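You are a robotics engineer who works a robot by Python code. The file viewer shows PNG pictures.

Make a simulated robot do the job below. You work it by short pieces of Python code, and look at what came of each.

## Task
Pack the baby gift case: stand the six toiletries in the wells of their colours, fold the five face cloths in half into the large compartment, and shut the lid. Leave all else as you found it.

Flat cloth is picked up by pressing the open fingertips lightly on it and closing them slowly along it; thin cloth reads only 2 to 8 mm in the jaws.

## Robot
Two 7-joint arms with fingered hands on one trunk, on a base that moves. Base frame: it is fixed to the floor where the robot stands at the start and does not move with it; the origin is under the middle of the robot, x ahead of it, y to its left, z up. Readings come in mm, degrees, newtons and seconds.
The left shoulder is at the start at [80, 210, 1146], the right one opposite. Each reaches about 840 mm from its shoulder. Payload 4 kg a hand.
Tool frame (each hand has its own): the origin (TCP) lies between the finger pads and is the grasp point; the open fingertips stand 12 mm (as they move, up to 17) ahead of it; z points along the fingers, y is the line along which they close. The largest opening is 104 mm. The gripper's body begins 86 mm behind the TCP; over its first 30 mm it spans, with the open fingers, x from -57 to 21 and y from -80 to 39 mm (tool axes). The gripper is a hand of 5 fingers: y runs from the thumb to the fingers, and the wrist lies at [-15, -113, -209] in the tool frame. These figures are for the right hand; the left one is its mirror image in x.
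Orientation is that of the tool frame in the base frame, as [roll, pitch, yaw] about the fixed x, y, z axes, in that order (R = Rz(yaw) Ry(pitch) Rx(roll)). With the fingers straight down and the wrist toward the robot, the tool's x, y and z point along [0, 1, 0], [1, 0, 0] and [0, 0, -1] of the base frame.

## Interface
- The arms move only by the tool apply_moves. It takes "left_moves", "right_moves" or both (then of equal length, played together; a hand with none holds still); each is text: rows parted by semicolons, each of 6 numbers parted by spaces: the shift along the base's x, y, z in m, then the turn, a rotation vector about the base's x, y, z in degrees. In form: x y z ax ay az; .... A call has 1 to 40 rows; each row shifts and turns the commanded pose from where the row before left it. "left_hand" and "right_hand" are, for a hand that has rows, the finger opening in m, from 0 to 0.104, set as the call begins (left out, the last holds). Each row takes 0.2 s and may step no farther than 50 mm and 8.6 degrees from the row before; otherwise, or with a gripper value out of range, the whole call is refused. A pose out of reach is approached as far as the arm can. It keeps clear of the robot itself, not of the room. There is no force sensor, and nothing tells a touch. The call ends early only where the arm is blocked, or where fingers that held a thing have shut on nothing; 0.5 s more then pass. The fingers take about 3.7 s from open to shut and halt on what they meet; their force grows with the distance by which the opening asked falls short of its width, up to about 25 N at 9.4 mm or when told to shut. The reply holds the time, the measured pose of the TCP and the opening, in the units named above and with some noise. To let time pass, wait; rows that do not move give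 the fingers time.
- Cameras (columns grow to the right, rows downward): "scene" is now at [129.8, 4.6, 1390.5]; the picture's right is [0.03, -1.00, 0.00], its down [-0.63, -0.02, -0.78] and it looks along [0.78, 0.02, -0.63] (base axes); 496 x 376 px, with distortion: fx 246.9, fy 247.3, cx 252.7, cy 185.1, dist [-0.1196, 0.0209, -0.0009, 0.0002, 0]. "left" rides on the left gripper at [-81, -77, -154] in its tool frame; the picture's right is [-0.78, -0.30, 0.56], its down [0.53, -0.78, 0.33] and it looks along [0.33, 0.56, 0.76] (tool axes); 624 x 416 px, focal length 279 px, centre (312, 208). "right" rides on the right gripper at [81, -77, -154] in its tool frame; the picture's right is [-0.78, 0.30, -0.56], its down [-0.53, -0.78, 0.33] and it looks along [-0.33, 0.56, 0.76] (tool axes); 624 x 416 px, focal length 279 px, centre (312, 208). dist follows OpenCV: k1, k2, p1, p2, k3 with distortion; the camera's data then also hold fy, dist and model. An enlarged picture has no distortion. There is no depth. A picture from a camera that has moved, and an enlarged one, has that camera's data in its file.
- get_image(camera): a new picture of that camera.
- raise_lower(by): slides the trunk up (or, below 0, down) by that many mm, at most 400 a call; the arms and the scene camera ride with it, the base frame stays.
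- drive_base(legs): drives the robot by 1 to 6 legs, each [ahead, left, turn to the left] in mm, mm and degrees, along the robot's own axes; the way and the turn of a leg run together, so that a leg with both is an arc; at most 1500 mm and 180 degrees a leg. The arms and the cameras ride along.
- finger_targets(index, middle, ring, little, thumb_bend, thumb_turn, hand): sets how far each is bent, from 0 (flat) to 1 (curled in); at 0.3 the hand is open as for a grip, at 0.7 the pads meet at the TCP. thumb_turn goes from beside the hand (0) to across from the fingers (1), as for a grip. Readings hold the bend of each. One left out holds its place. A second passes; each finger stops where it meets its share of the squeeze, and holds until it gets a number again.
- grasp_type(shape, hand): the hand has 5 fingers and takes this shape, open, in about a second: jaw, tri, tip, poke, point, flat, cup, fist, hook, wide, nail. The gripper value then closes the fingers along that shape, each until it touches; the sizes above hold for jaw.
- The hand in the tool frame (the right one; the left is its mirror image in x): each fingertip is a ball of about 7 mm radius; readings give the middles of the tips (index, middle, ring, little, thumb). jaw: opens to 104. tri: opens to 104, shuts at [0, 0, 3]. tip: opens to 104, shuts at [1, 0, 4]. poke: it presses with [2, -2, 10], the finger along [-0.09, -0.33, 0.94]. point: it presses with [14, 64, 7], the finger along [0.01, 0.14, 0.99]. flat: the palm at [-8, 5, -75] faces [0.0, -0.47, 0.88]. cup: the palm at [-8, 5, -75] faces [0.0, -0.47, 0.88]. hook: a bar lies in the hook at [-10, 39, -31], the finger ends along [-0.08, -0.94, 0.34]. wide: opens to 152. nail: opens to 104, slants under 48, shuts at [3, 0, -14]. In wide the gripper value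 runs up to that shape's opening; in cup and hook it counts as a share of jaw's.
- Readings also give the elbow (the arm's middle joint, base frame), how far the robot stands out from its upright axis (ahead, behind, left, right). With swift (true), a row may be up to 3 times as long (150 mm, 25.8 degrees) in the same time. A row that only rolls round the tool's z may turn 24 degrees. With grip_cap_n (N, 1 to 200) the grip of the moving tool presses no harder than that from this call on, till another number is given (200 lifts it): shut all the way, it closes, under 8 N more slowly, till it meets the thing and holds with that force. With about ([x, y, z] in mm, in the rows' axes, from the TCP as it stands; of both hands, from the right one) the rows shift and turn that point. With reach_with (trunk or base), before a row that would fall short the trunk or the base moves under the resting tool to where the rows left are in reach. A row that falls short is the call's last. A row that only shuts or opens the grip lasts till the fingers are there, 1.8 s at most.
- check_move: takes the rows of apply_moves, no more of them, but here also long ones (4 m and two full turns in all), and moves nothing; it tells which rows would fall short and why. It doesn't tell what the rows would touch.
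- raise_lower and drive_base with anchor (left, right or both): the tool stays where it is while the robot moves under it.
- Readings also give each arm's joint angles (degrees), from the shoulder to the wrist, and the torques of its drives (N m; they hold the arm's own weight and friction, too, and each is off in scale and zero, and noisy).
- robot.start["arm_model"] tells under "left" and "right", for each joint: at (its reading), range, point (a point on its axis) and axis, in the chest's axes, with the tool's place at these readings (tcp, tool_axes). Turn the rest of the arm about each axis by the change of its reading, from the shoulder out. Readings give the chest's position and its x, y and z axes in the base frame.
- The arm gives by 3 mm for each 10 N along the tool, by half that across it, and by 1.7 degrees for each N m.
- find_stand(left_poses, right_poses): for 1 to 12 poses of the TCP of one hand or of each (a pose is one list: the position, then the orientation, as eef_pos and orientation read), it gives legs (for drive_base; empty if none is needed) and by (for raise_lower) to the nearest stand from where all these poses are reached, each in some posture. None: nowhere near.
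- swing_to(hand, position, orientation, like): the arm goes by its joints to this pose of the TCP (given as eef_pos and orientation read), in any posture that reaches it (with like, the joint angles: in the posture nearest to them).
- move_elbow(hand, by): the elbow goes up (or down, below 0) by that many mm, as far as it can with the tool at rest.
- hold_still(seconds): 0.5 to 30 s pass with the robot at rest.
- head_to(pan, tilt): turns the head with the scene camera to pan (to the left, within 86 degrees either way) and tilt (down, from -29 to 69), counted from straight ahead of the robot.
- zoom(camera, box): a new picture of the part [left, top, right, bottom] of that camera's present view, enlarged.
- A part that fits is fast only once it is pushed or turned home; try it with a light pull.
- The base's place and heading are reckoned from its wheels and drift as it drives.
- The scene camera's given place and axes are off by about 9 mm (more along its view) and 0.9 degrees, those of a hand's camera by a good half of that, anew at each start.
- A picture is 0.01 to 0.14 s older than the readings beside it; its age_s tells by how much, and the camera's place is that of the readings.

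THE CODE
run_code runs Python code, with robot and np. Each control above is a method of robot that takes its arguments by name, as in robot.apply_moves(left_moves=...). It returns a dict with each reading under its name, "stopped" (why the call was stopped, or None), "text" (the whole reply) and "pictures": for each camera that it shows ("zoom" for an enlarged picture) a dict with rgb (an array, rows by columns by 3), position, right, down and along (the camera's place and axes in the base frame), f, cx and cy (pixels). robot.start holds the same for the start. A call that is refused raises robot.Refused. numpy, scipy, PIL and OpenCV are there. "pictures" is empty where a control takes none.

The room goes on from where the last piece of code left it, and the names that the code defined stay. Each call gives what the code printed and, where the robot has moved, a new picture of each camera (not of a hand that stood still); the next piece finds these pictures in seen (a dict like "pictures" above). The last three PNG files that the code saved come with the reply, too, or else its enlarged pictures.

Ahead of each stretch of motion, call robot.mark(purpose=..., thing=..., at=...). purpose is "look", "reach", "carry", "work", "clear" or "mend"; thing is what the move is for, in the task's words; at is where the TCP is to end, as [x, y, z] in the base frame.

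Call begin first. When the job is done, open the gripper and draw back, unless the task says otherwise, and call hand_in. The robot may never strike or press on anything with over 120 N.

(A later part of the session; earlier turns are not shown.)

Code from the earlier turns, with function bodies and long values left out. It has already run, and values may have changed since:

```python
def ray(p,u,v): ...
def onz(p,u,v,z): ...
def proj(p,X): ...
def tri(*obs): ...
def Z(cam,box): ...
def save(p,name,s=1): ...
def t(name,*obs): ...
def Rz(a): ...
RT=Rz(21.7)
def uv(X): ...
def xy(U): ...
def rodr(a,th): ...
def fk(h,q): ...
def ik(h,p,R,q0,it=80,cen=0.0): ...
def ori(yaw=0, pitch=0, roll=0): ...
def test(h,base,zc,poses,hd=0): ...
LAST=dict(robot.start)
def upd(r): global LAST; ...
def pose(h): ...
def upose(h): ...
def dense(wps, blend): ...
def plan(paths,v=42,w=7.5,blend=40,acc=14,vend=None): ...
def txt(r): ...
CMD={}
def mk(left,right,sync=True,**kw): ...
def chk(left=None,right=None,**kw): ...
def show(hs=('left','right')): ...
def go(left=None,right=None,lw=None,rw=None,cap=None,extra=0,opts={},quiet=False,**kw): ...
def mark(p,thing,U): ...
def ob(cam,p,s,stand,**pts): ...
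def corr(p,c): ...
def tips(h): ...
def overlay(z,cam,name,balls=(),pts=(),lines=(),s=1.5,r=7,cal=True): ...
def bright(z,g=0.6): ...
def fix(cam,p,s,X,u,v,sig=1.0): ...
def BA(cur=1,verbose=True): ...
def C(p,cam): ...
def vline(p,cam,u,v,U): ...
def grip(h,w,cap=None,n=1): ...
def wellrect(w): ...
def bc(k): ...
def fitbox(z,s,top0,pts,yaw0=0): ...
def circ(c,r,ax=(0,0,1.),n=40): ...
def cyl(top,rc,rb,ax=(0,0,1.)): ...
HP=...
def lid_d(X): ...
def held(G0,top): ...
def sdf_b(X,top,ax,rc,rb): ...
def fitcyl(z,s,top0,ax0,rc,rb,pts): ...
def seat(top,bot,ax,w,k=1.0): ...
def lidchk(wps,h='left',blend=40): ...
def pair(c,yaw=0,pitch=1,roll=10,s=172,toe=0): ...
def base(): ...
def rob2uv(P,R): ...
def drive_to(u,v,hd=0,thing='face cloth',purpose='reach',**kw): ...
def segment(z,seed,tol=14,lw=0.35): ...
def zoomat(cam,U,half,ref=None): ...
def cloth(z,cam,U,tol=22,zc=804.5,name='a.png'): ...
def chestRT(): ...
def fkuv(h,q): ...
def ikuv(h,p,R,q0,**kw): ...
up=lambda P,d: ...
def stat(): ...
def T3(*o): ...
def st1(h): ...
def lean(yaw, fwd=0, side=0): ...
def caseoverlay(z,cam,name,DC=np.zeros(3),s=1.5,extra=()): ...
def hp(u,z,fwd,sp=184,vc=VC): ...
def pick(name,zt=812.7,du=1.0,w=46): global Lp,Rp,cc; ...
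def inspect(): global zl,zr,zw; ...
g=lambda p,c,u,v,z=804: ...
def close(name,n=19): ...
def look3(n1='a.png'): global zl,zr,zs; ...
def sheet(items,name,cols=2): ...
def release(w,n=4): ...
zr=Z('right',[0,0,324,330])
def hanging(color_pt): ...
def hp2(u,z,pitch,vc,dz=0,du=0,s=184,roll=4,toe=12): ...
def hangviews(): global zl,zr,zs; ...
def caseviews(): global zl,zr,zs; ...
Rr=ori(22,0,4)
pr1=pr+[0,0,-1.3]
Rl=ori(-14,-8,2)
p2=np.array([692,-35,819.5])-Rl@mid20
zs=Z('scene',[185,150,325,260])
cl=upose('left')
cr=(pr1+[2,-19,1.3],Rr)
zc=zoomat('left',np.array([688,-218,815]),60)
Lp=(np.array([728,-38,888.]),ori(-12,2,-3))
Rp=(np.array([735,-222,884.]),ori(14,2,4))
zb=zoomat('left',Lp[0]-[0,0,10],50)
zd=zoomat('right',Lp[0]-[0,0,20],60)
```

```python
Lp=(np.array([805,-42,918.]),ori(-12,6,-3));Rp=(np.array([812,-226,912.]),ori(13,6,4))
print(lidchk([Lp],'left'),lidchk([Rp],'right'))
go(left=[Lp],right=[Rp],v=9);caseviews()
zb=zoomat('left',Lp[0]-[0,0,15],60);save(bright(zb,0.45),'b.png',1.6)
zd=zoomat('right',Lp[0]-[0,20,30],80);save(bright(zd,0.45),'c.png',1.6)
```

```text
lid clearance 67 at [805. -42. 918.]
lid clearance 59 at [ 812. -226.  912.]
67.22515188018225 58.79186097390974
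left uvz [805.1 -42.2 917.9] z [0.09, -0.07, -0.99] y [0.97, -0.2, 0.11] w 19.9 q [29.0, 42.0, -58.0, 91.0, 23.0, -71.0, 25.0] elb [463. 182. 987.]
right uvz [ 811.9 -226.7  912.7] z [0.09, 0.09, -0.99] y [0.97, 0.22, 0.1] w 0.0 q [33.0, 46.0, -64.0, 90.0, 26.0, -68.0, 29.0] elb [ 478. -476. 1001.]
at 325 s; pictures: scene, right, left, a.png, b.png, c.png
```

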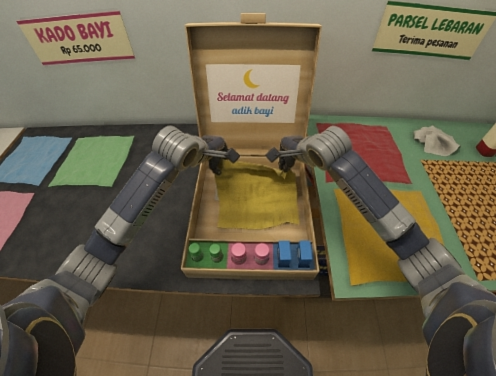

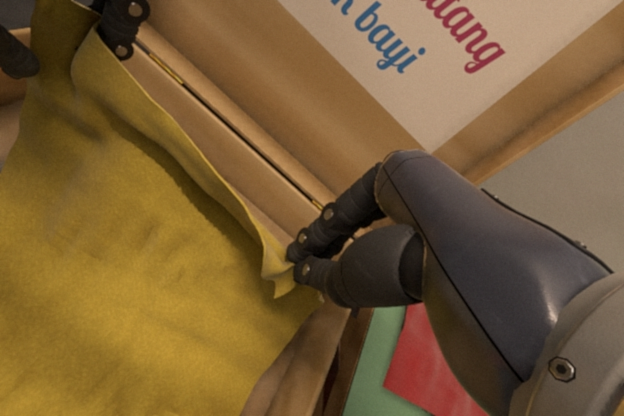

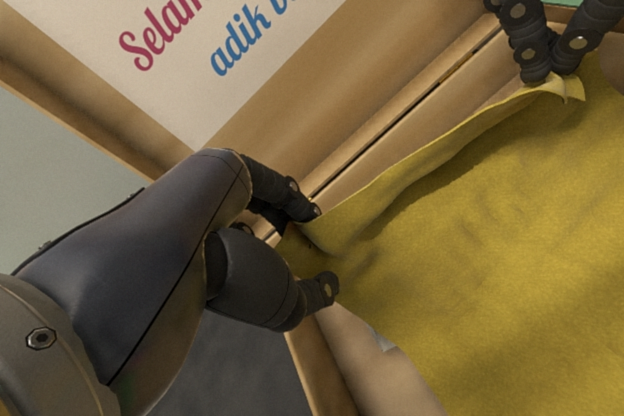

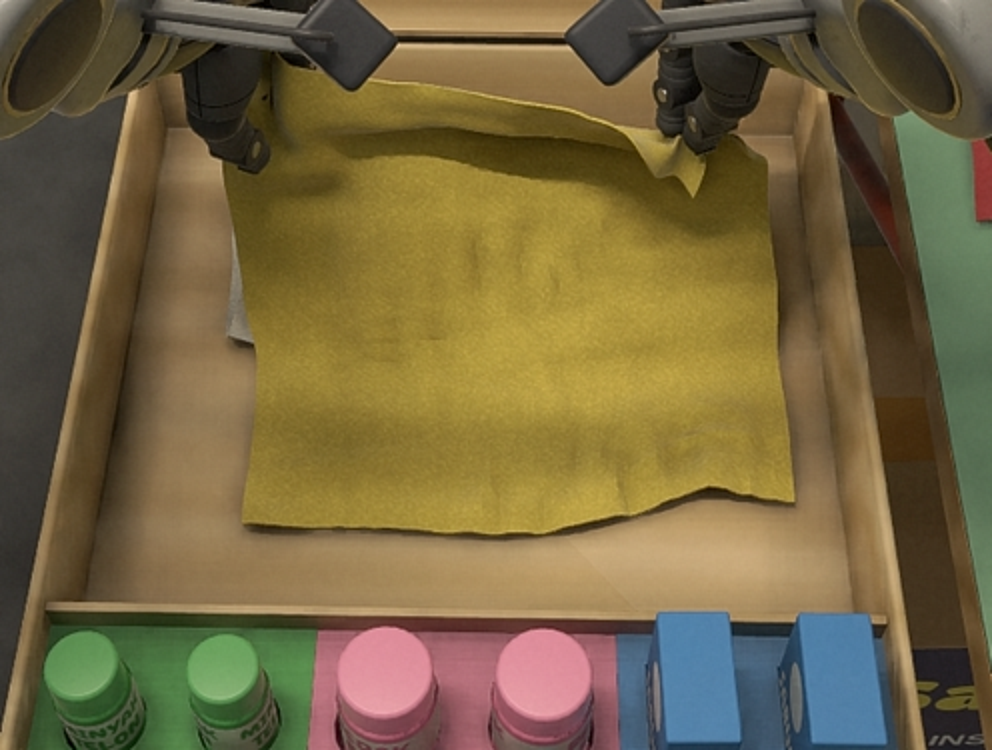

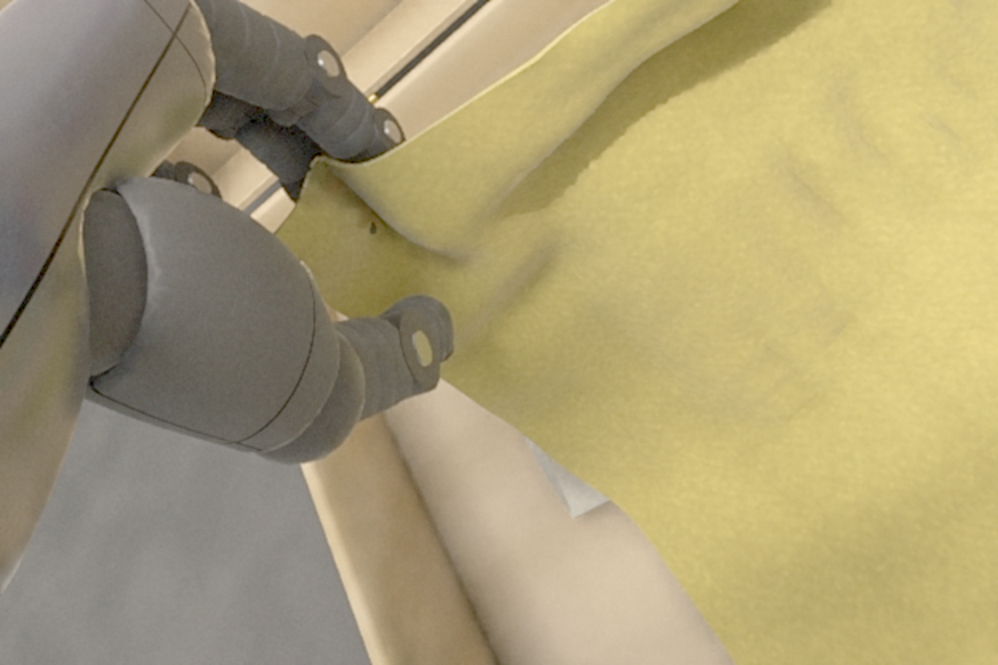

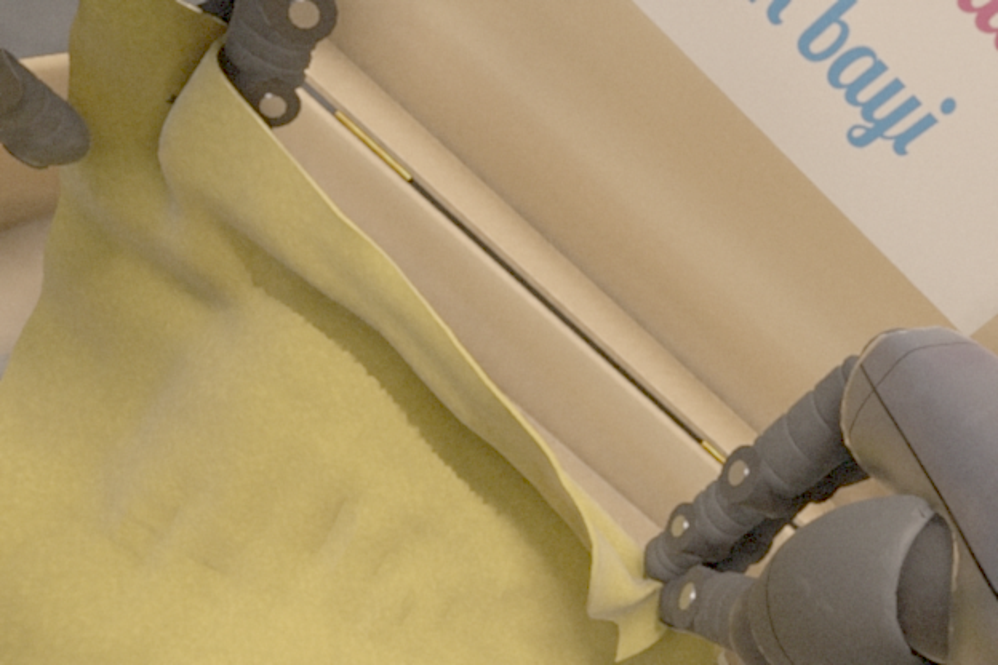

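```python
NLc=uv(onz(C(zs,'scene'),243/2,523/2,807));NRc=uv(onz(C(zs,'scene'),795/2,502/2,807));print(NLc,NRc)
ul,vl=NLc[:2];ur,vr=NRc[:2]
Ls=[((ul+104,vl-22,916),ori(-12,4,-3)),((ul+45,vl-26,890),ori(-12,0,-2)),((ul+12,vl-27,858),ori(-12,-2,0)),((ul+5,vl-27,834),ori(-12,-3,2))]
Rs=[((ur+118,vr+38,886),ori(14,4,4)),((ur+82,vr+36,870),ori(16,2,4)),((ur+60,vr+35,848),ori(18,0,4)),((ur+55,vr+35,833),ori(18,0,4))]
Ls=[(np.array(p,float),R) for p,R in Ls];Rs=[(np.array(p,float),R) for p,R in Rs]
for (p,R),(q,S) in zip(Ls,Rs):print(p.round(),q.round(),np.linalg.norm(p+R@[-81,-77,-154]-q-S@[81,-77,-154]).round())
mark('work','yellow face cloth (fold it in half)',Ls[-1][0])
go(left=Ls,right=Rs,v=14);caseviews()
```

```text
[671.4 -34.2 807. ] [ 684.6 -271.1  807. ]
[775. -56. 916.] [ 803. -233.  886.] 86.0
[716. -60. 890.] [ 767. -235.  870.] 86.0
[683. -61. 858.] [ 745. -236.  848.] 86.0
[676. -61. 834.] [ 740. -236.  833.] 82.0
left uvz [675.8 -60.6 833.7] z [-0.04, 0.05, -1.0] y [0.98, -0.2, -0.05] w 18.2 q [40.0, 22.0, -75.0, 105.0, 4.0, -80.0, 27.0] elb [371. 155. 935.]
right uvz [ 739.4 -236.2  832.8] z [-0.02, 0.07, -1.0] y [0.95, 0.31, 0.0] w 0.0 q [46.0, 34.0, -76.0, 95.0, 25.0, -66.0, 20.0] elb [ 410. -477.  963.]
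at 328 s; pictures: scene, right, left, a.png, b.png, c.png
```

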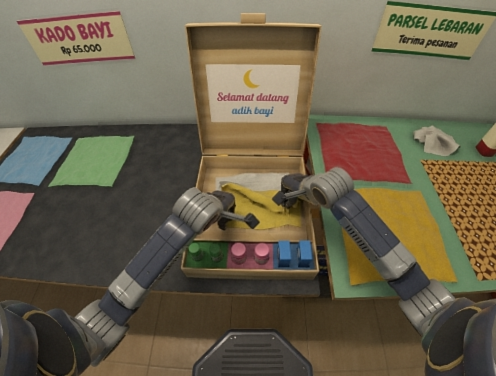

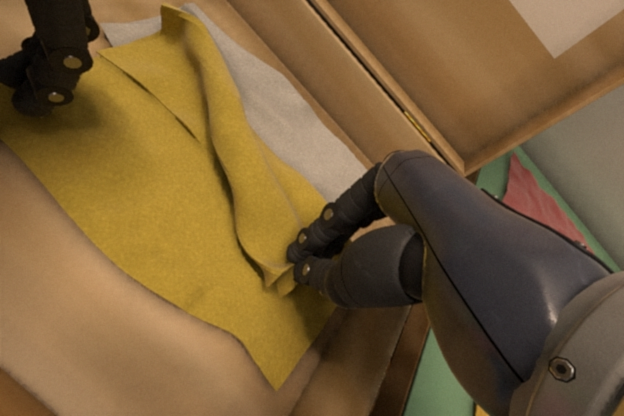

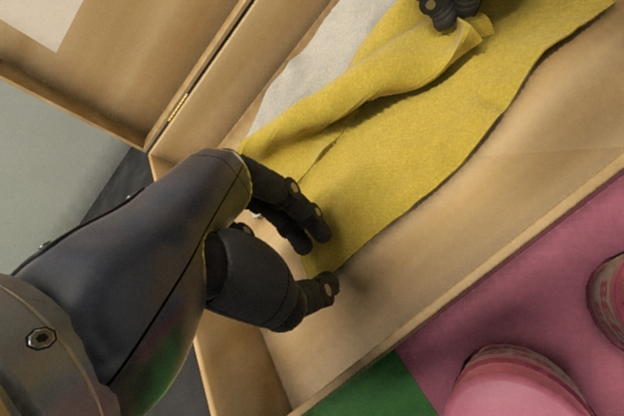

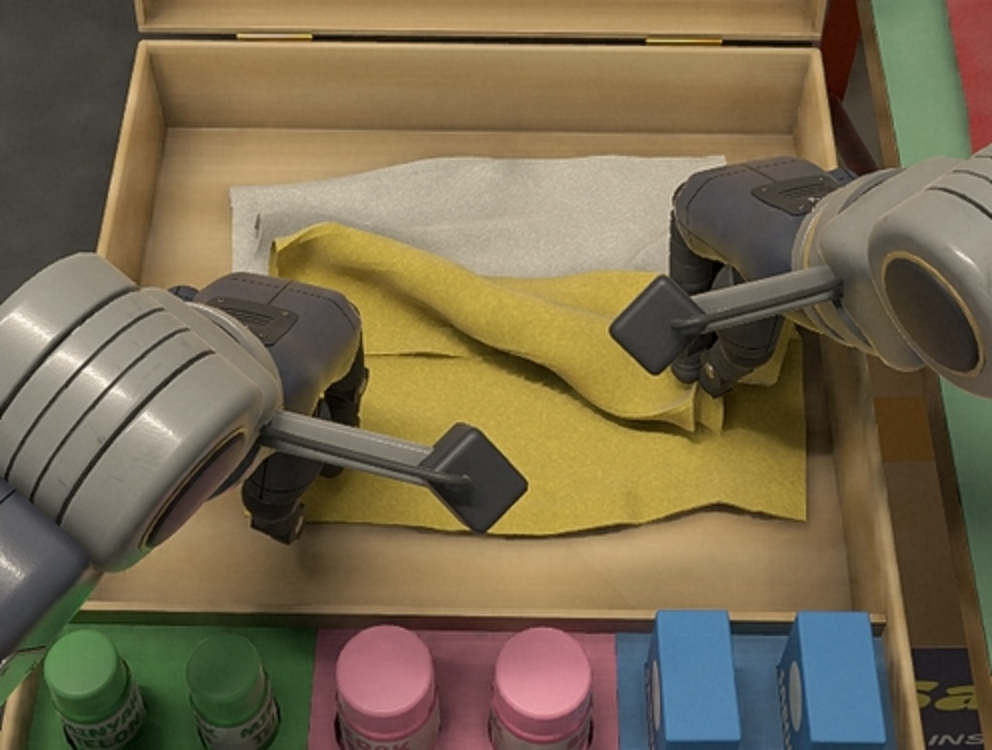

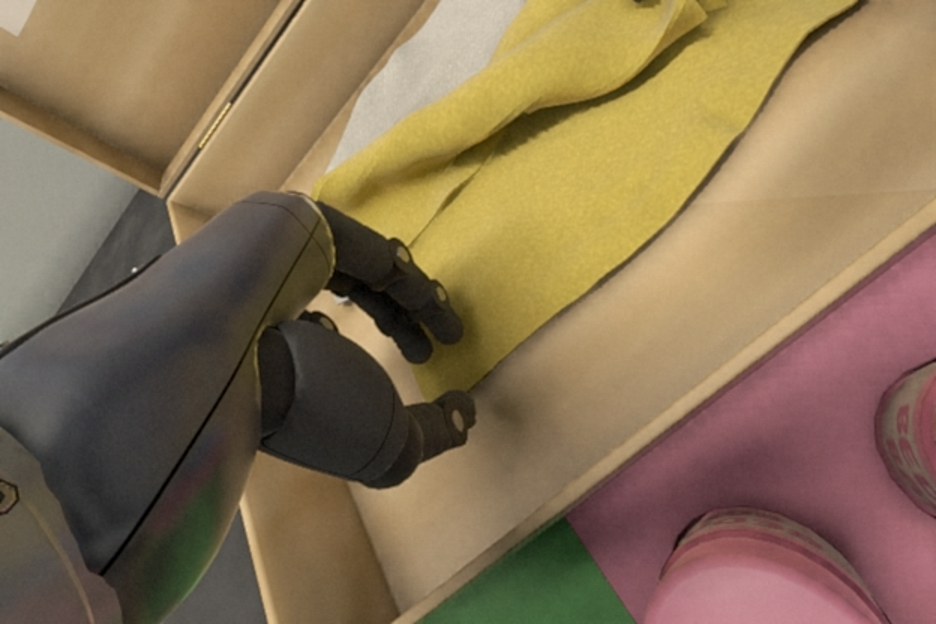

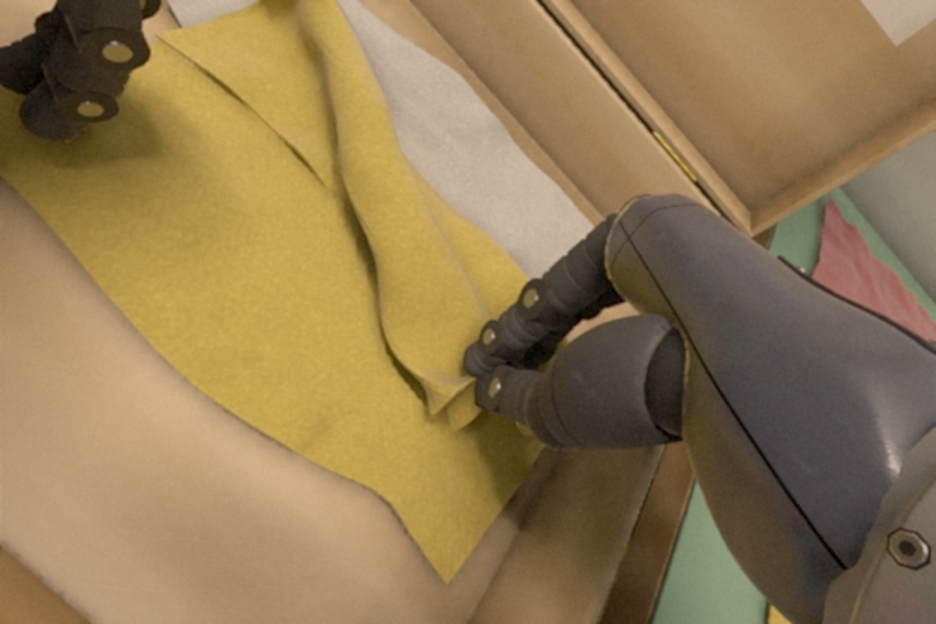

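```python
U=np.array([785,-45,815])
zd=zoomat('right',U,70);save(bright(zd,0.55),'a.png',1.6)
za=zoomat('scene',np.array([780,-100,815]),90);save(bright(za,0.7),'b.png',1.6)
zc=zoomat('left',np.array([745,-235,820]),70);save(bright(zc,0.6),'c.png',1.6)
print(uv(onz(C(zr,'right'),160/1.5,35/1.5,811)))
for px,py in [(365,354),(460,357),(272,243),(330,225),(806,520)]:print(uv(onz(C(zs,'scene'),px/2,py/2,812)).round(0))
```

```text
[747.4 -38.  811. ]
[755. -82. 812.]
[ 754. -125.  812.]
[818. -34. 812.]
[830. -61. 812.]
[ 673. -274.  812.]
at 328 s; pictures: a.png, b.png, c.png
```

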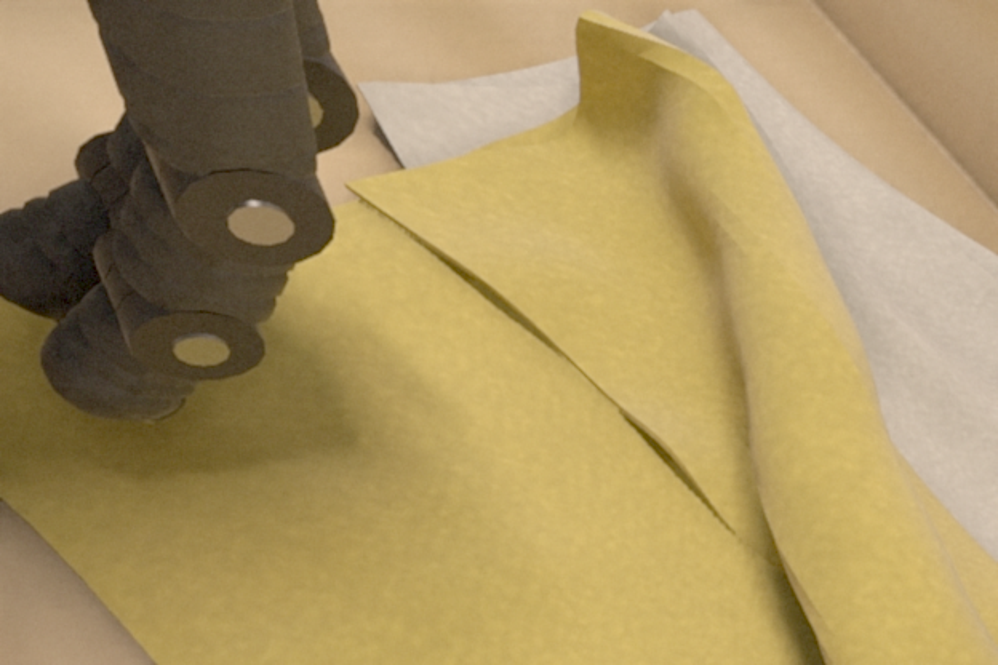

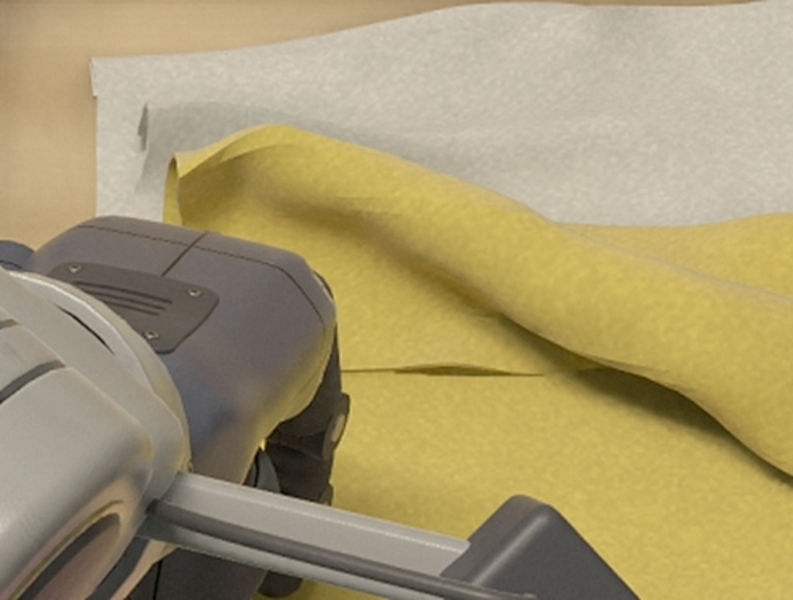

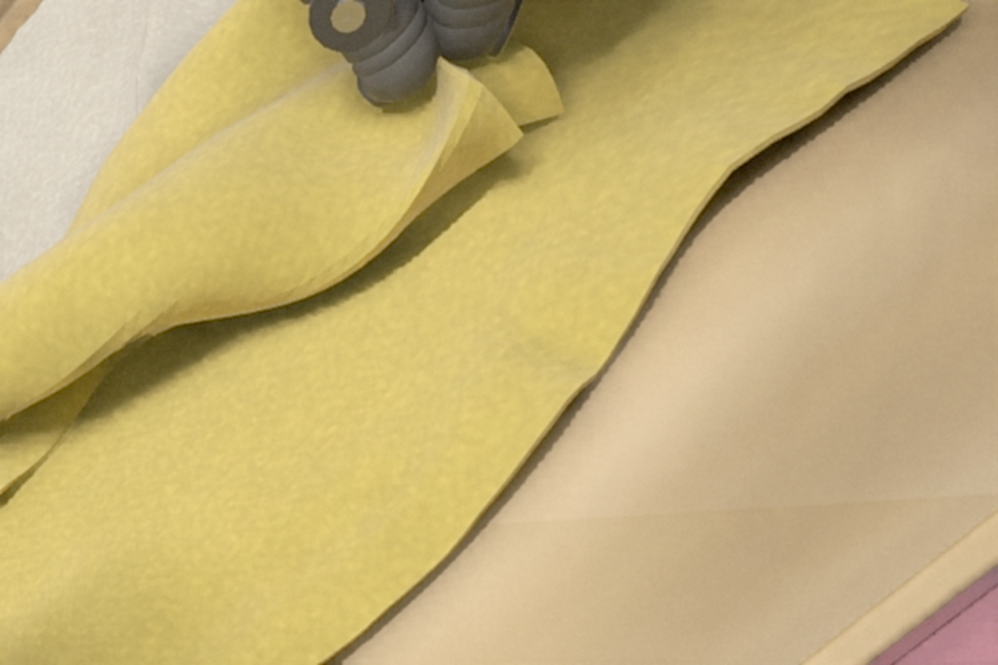

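```python
Rl=ori(-12,8,1);pl=np.array([772,-61,820.6])
mark('mend','yellow face cloth (take the dropped corner)',pl)
go(left=[(pl+[-40,0,28],ori(-12,4,1)),(pl+[-2,0,14],Rl),(pl,Rl)],v=14,vend=3,extra=1,quiet=True);stat()
print([uv(t).round(1) for t in tips('left')[[0,1,4]]])
zd=zoomat('right',pl,60);save(bright(zd,0.5),'a.png',1.6)
zb=zoomat('left',pl,60);save(bright(zb,0.5),'b.png',1.6)
```

```text
left cmd-z 820.6 z 821.2 w 18.2 tips z [818.8 819.7 815.8] tq [0.5, 6.43, 4.08, 3.4, -0.26, 0.69, 0.05]
right cmd-z 833.0 z 833.1 w 0.0 tips z [829.8 829.2 829.3] tq [-0.02, 7.99, 3.72, 5.75, -0.13, 0.47, 0.03]
[array([785.9, -74.7, 818.8]), array([790. , -56.3, 819.7]), array([755.9, -57.6, 815.8])]
at 330 s; pictures: scene, left, a.png, b.png
```

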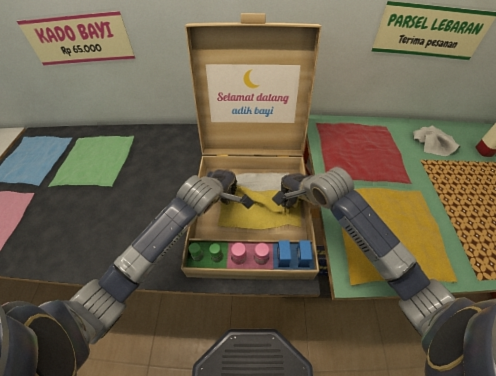

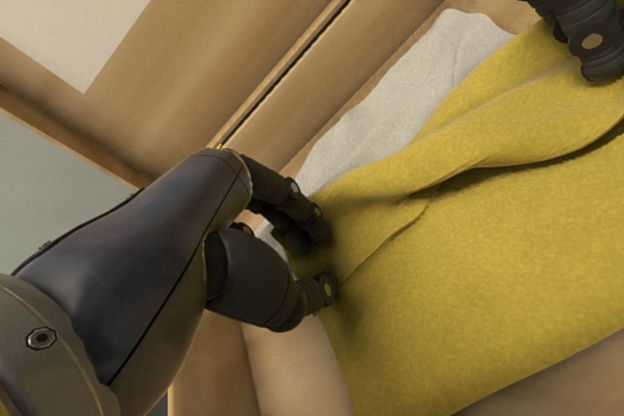

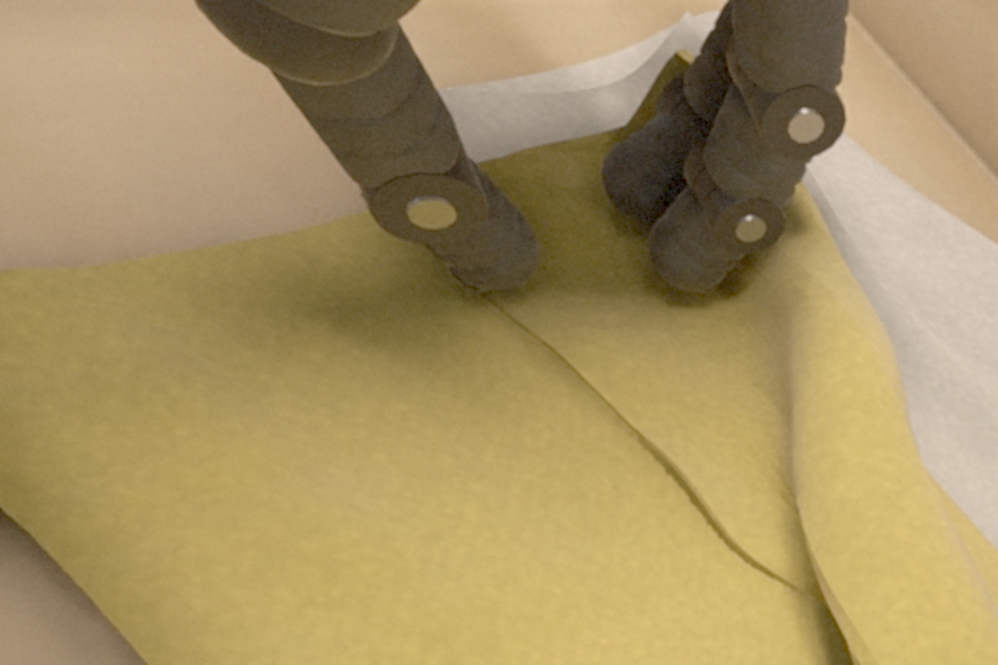

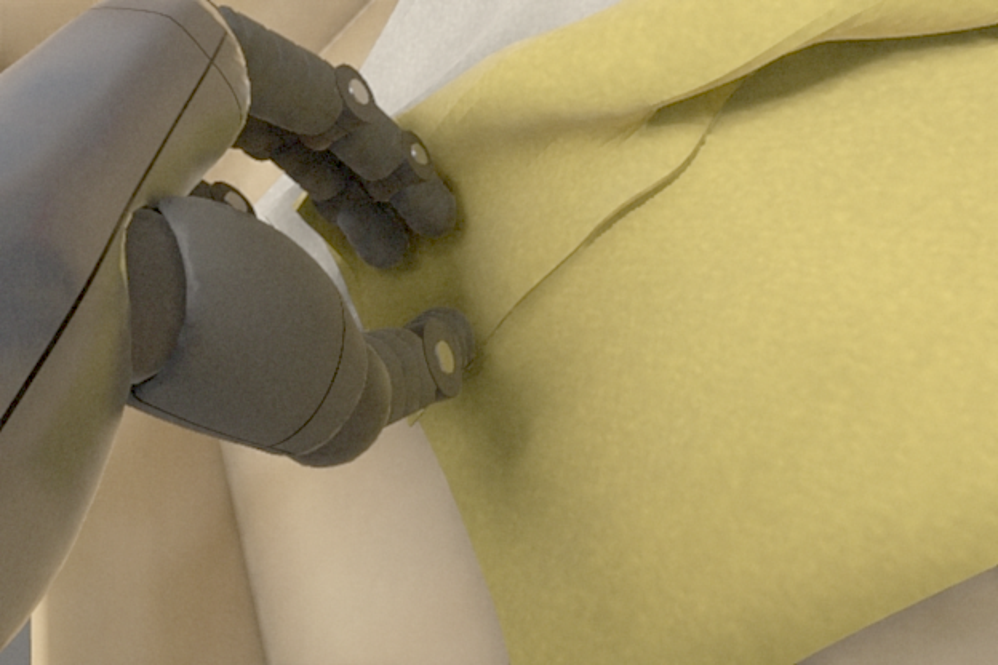

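```python
go(left=[(pl,Rl)],lw=0,cap=10,extra=6,sync=False,quiet=True);stat();print(LAST['left_fingertips'])
go(left=[(pl+[-8,0,20],Rl)],v=5,quiet=True)
zd=zoomat('right',pl+[0,0,5],70);save(bright(zd,0.5),'a.png',1.6)
zb=zoomat('left',pl+[0,0,5],70);save(bright(zb,0.5),'b.png',1.6)
```

```text
left cmd-z 820.6 z 820.9 w 0.0 tips z [818.4 816.8 817.2] tq [0.84, 6.56, 4.2, 3.51, -0.43, 0.86, 0.09]
right cmd-z 833.0 z 833.1 w 0.0 tips z [829.8 829.2 829.3] tq [0.11, 7.78, 3.49, 6.03, -0.18, 0.46, 0.01]
[[-7.7, 0.3, 2.5], [8.1, 0.1, 4.3], [24.9, -4.9, -65.1], [38.1, -6.1, -71.8], [1.8, -4.8, 3.1]]
at 337 s; pictures: scene, left, a.png, b.png
```

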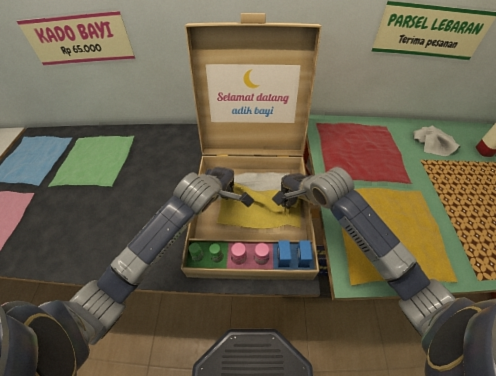

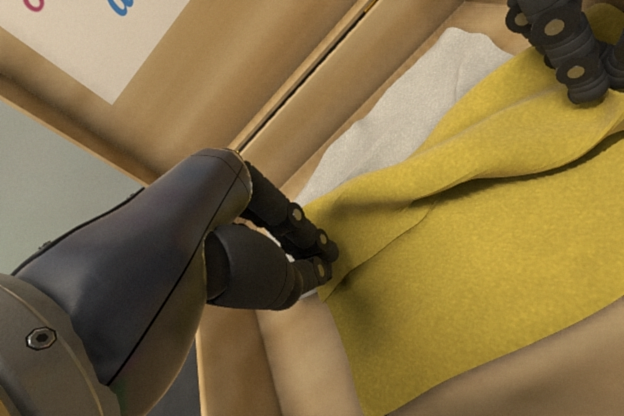

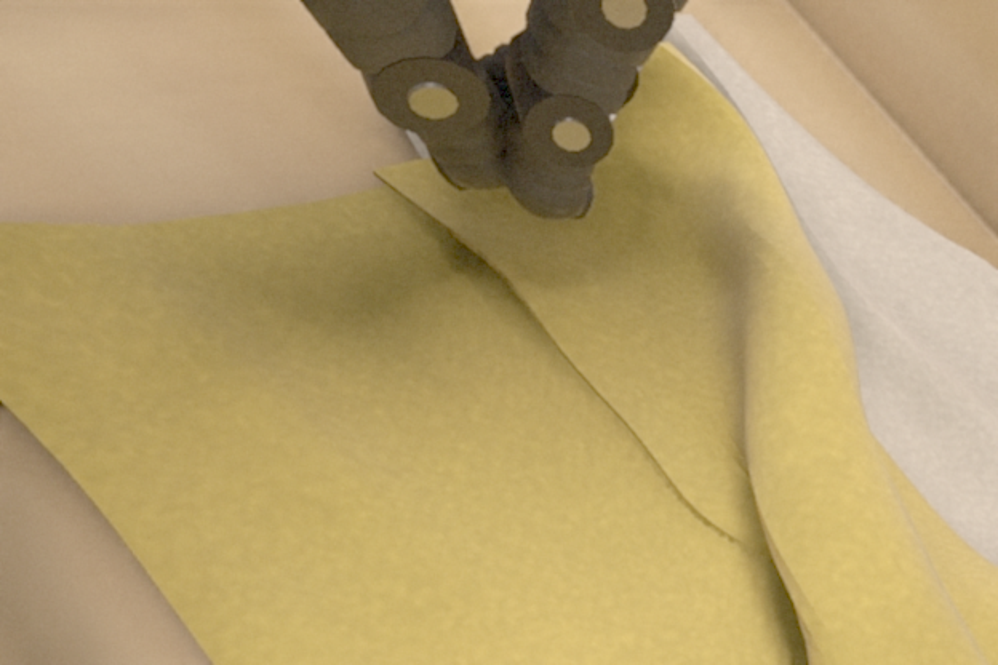

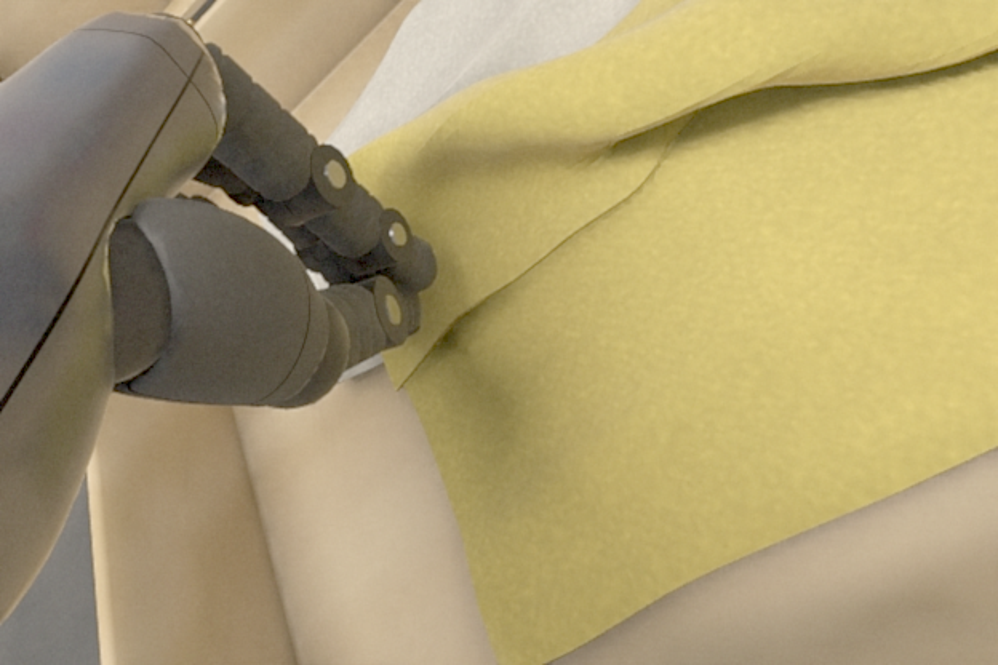

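```python
for px,py in [(374,173),(470,248),(520,300),(640,435),(735,540)]:print(uv(onz(C(zd,'right'),px/1.6,py/1.6,810)).round(0))
print(T3((zd,'right',1.6,374,173),(zb,'left',1.6,400,389)))
Rl=ori(-78,4,5);thp=np.array([759,-48,814.8]);pl=thp-Rl@np.array([0,-27,3.3])
print(pl,pl+Rl@[9,27,5.2],pl+Rl@[-9,27,3.9],pl+Rl@[-81,-77,-154])
P=np.array(HP)*[-1,1,1];Q=pl+P@Rl.T;print(Q[Q[:,2]<875].round(0))
chk([(pl+[0,0,30],ori(-50,4,3)),(pl+[0,0,14],Rl),(pl,Rl),(pl+[-5,24,0],Rl),(pl+[-40,24,35],Rl),(pl+[-80,28,5],Rl)],None)
```

```text
[754. -37. 810.]
[758. -58. 810.]
[758. -71. 810.]
[ 756. -107.  810.]
[ 755. -135.  810.]
(array([754.1, -37.5, 810.6]), [0.4, 0.4])
[764.1 -74.2 820. ] [778.8 -99.  817.4] [ 761.2 -102.7  817.2] [654.3  -8.  960.6]
[[ 782. -114.  820.]
 [ 764. -117.  818.]
 [ 756.  -33.  814.]
 [ 789. -122.  860.]
 [ 754. -130.  857.]
 [ 737. -120.  845.]
 [ 733. -100.  836.]
 [ 720. -120.  850.]
 [ 716.  -98.  841.]
 [ 771.  -13.  868.]]
14 rows: every row is in reach
left fingertips at the last pose, as now bent (base frame): [[646.0, 204.0, 820.0], [662.0, 213.0, 822.0], [662.0, 231.0, 884.0], [670.0, 238.0, 891.0], [650.0, 216.0, 821.0]]
at 340 s; pictures: scene
```

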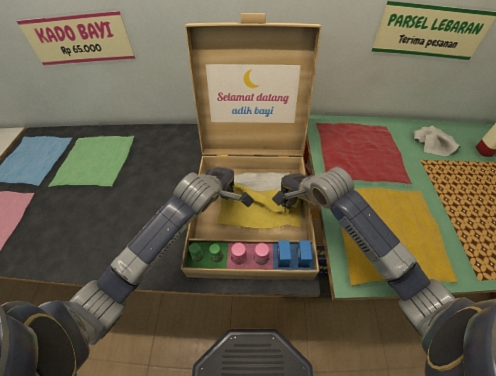

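```python
Rl=ori(-84,2,3);thp=np.array([766,-48,816.6]);pl=thp-Rl@np.array([0,-27,3.3])
print(pl,pl+Rl@[9,27,5.2],pl+Rl@[-9,27,3.9])
cr=upose('right');pr=np.array([737,-240,821.5]);Rr=ori(18,0,4)
mark('mend','yellow face cloth (take the dropped corner)',pl)
go(left=[(pl+[0,6,26],ori(-60,3,2)),(pl+[0,0,14],Rl),(pl,Rl)],right=[(pr+[1,2,9],Rr),(pr+[0,0,5],Rr),(pr,Rr)],lw=38,cap=200,v=14,vend=3,extra=1,quiet=True);stat()
print([uv(t).round(1) for t in tips('left')[[0,1,4]]])
zd=zoomat('right',pl,70);save(bright(zd,0.5),'a.png',1.6)
zb=zoomat('left',pl,70);save(bright(zb,0.5),'b.png',1.6)
```

```text
[768.6 -74.7 820.8] [ 780.6 -100.8  817.1] [ 762.6 -102.6  817.4]
left cmd-z 820.8 z 820.8 w 38.4 tips z [817.3 818.  816.6] tq [0.59, 9.76, 5.9, 2.81, 0.55, 0.57, 0.15]
right cmd-z 821.5 z 821.2 w 0.0 tips z [817.9 817.3 817.4] tq [0.17, 7.26, 3.3, 5.38, -0.21, 0.22, -0.01]
[array([ 761.7, -101.6,  817.3]), array([781. , -99.6, 818. ]), array([765.4, -48.4, 816.6])]
at 344 s; pictures: scene, right, left, a.png, b.png
```

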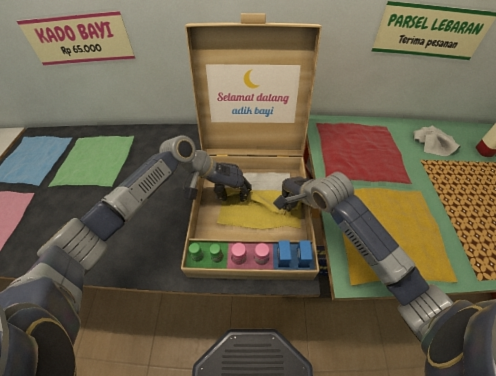

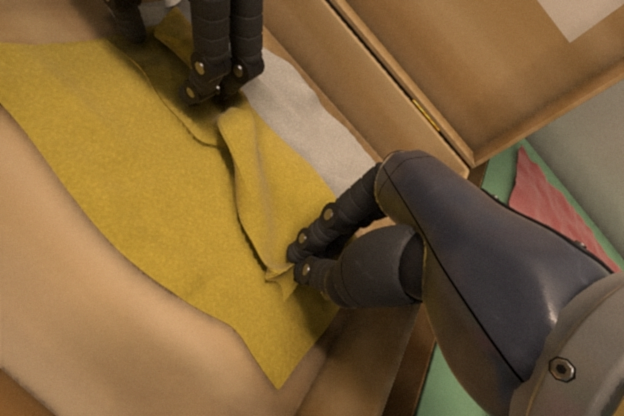

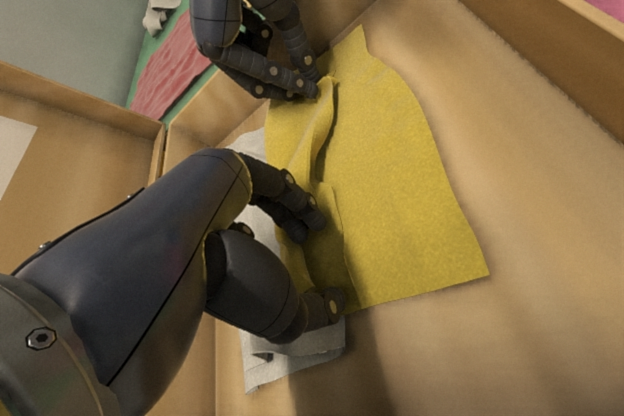

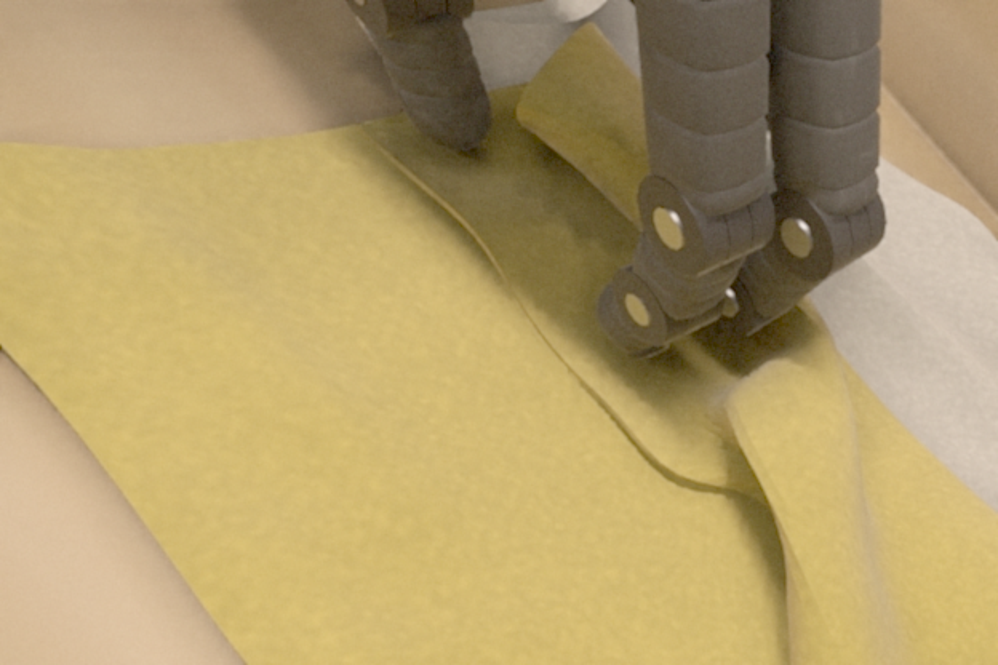

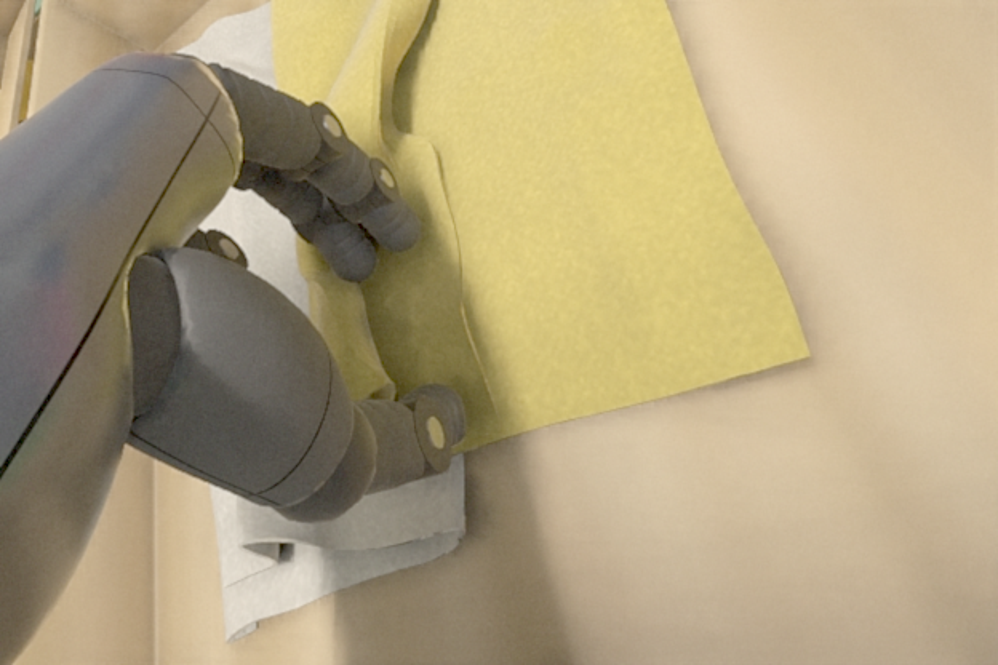

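```python
print('edge',[uv(onz(C(zb,'left'),px/1.6,py/1.6,810)).round(0)[:2] for px,py in [(430,140),(450,220),(462,305),(495,410)]])
print('edge',[uv(onz(C(zd,'right'),px/1.6,py/1.6,810)).round(0)[:2] for px,py in [(360,128),(475,240),(530,320),(670,478)]])
print('pleat',T3((zb,'left',1.6,392,392),(zd,'right',1.6,517,115)),[uv(onz(C(zb,'left'),px/1.6,py/1.6,815)).round(0)[:2] for px,py in [(360,290),(375,350),(385,150)]])
```

```text
edge [array([ 747., -131.]), array([ 749., -101.]), array([752., -75.]), array([752., -45.])]
edge [array([751., -43.]), array([752., -71.]), array([748., -90.]), array([ 746., -131.])]
pleat (array([773.5, -56.3, 820.7]), [0.5, 0.5]) [array([782., -92.]), array([781., -72.]), array([ 761., -133.])]
at 344 s; pictures: none, as the robot has not moved
```

```python
cur=upose('left')
Rl=ori(-90,2,-3);thp=np.array([758.5,-49,815.0]);pl=thp-Rl@np.array([0,-27,3.3])
print(pl,pl+Rl@[9.5,27,4.0],pl+Rl@[-9,27,3.9])
pr=np.array([737,-240,818.6])
go(left=[(cur[0]+[0,0,10],cur[1]),(pl+[0,0,11],Rl),(pl,Rl)],right=[(pr+[0,0,2],Rr),(pr+[0,0,1],Rr),(pr,Rr)],v=8,vend=3,extra=1,quiet=True);stat()
print([uv(t).round(1) for t in tips('left')[[0,1,4]]])
zd=zoomat('right',pl,70);save(bright(zd,0.5),'a.png',1.6)
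zb=zoomat('left',pl,70);save(bright(zb,0.5),'b.png',1.6)
```

```text
[758.7 -75.9 819.2] [ 768.  -103.   815.7] [ 749.6 -103.   816.8]
left cmd-z 819.2 z 820.0 w 37.8 tips z [817.4 816.1 815.9] tq [0.38, 10.67, 4.6, 2.37, 0.56, 0.21, 0.11]
right cmd-z 818.6 z 819.6 w 0.0 tips z [816.3 815.7 815.8] tq [0.06, 6.79, 2.78, 4.88, -0.07, -0.04, -0.04]
[array([ 749. , -102.1,  817.4]), array([ 768.4, -102.1,  816.1]), array([758. , -49.5, 815.9])]
at 345 s; pictures: scene, left, a.png, b.png
```

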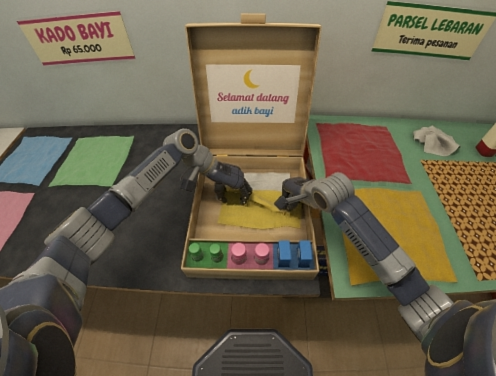

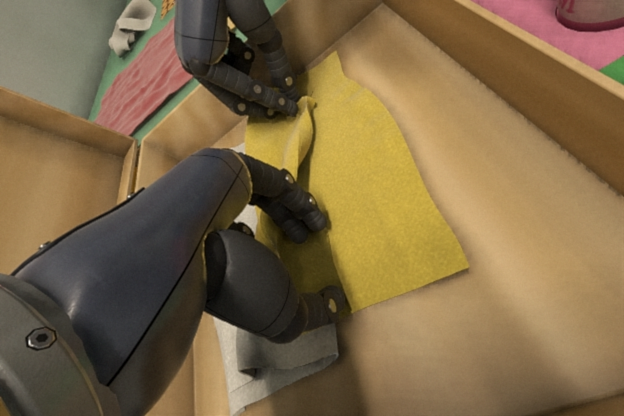

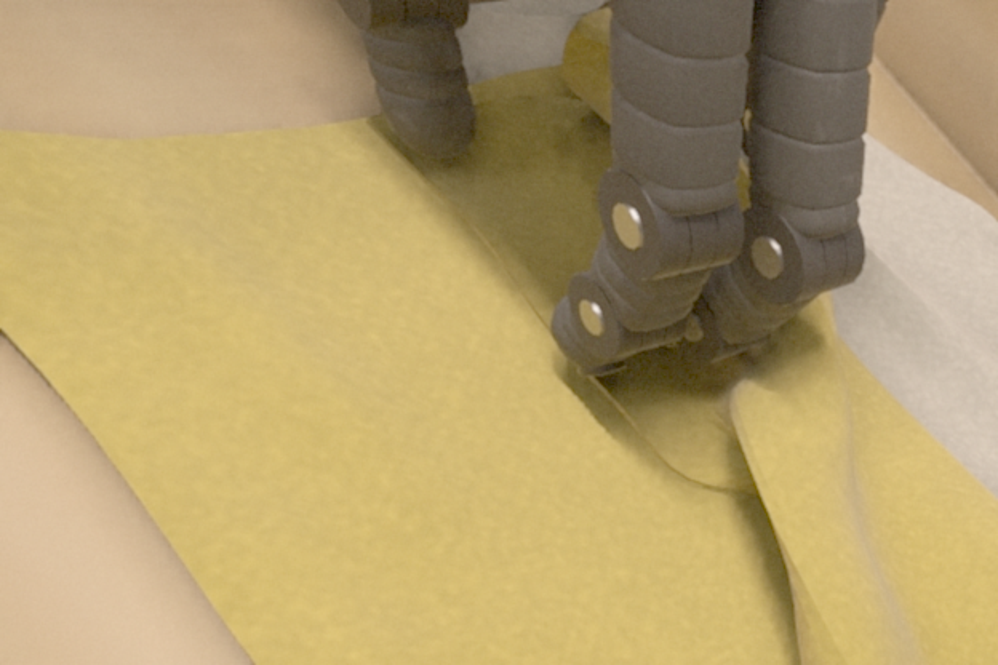

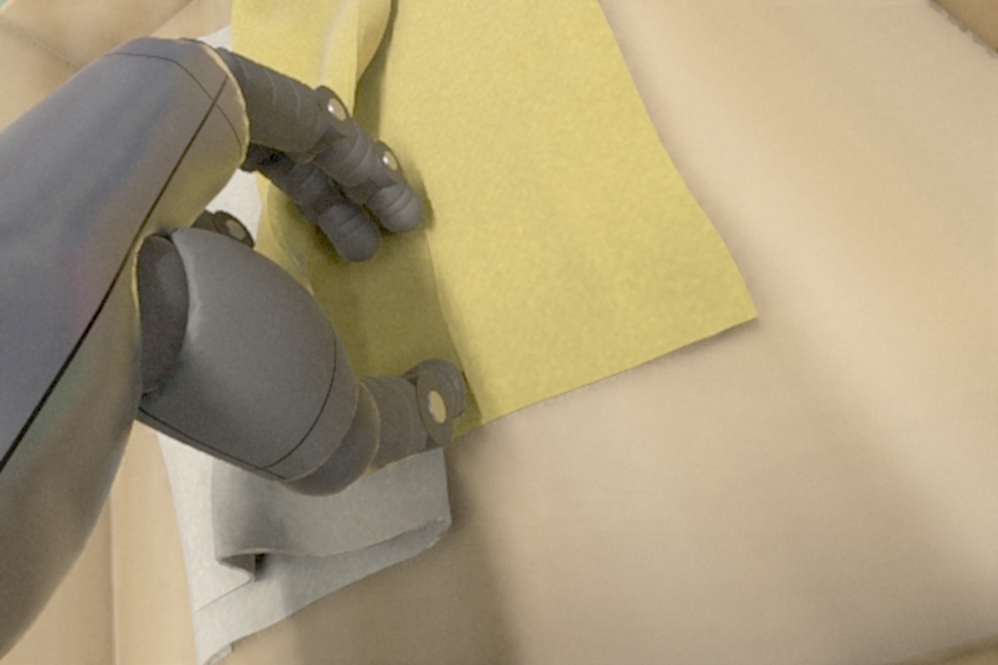

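```python
rows=np.zeros((10,6));d=RT@np.array([0,3.8,0.0])/1000
rows[:6,:3]=d
r=upd(robot.apply_moves(left_moves=txt(rows),left_hand=0.0,grip_cap_n=15));CMD['left']=(CMD['left'][0]+6000*d,CMD['left'][1]);stat();print(LAST['left_fingertips'])
p=upose('left')[0];print(p)
zd=zoomat('right',p,70);save(bright(zd,0.5),'a.png',1.6)
zb=zoomat('left',p,70);save(bright(zb,0.5),'b.png',1.6)
zs=Z('scene',[185,150,325,260]);save(bright(zs,0.9),'c.png',2)
```

```text
left cmd-z 819.2 z 818.9 w 0.0 tips z [815.2 815.1 817. ] tq [1.16, 10.82, 5.56, 2.62, 0.52, 0.27, 0.15]
right cmd-z 818.6 z 819.5 w 0.0 tips z [816.2 815.6 815.7] tq [0.68, 6.68, 2.63, 5.1, -0.2, -0.01, -0.05]
[[-8.8, 0.3, 4.1], [9.0, 4.6, 3.5], [25.7, -7.0, -57.6], [36.0, -7.4, -64.8], [1.0, -1.1, 1.8]]
[758.5 -53.  818.9]
at 348 s; pictures: scene, left, a.png, b.png, c.png
```

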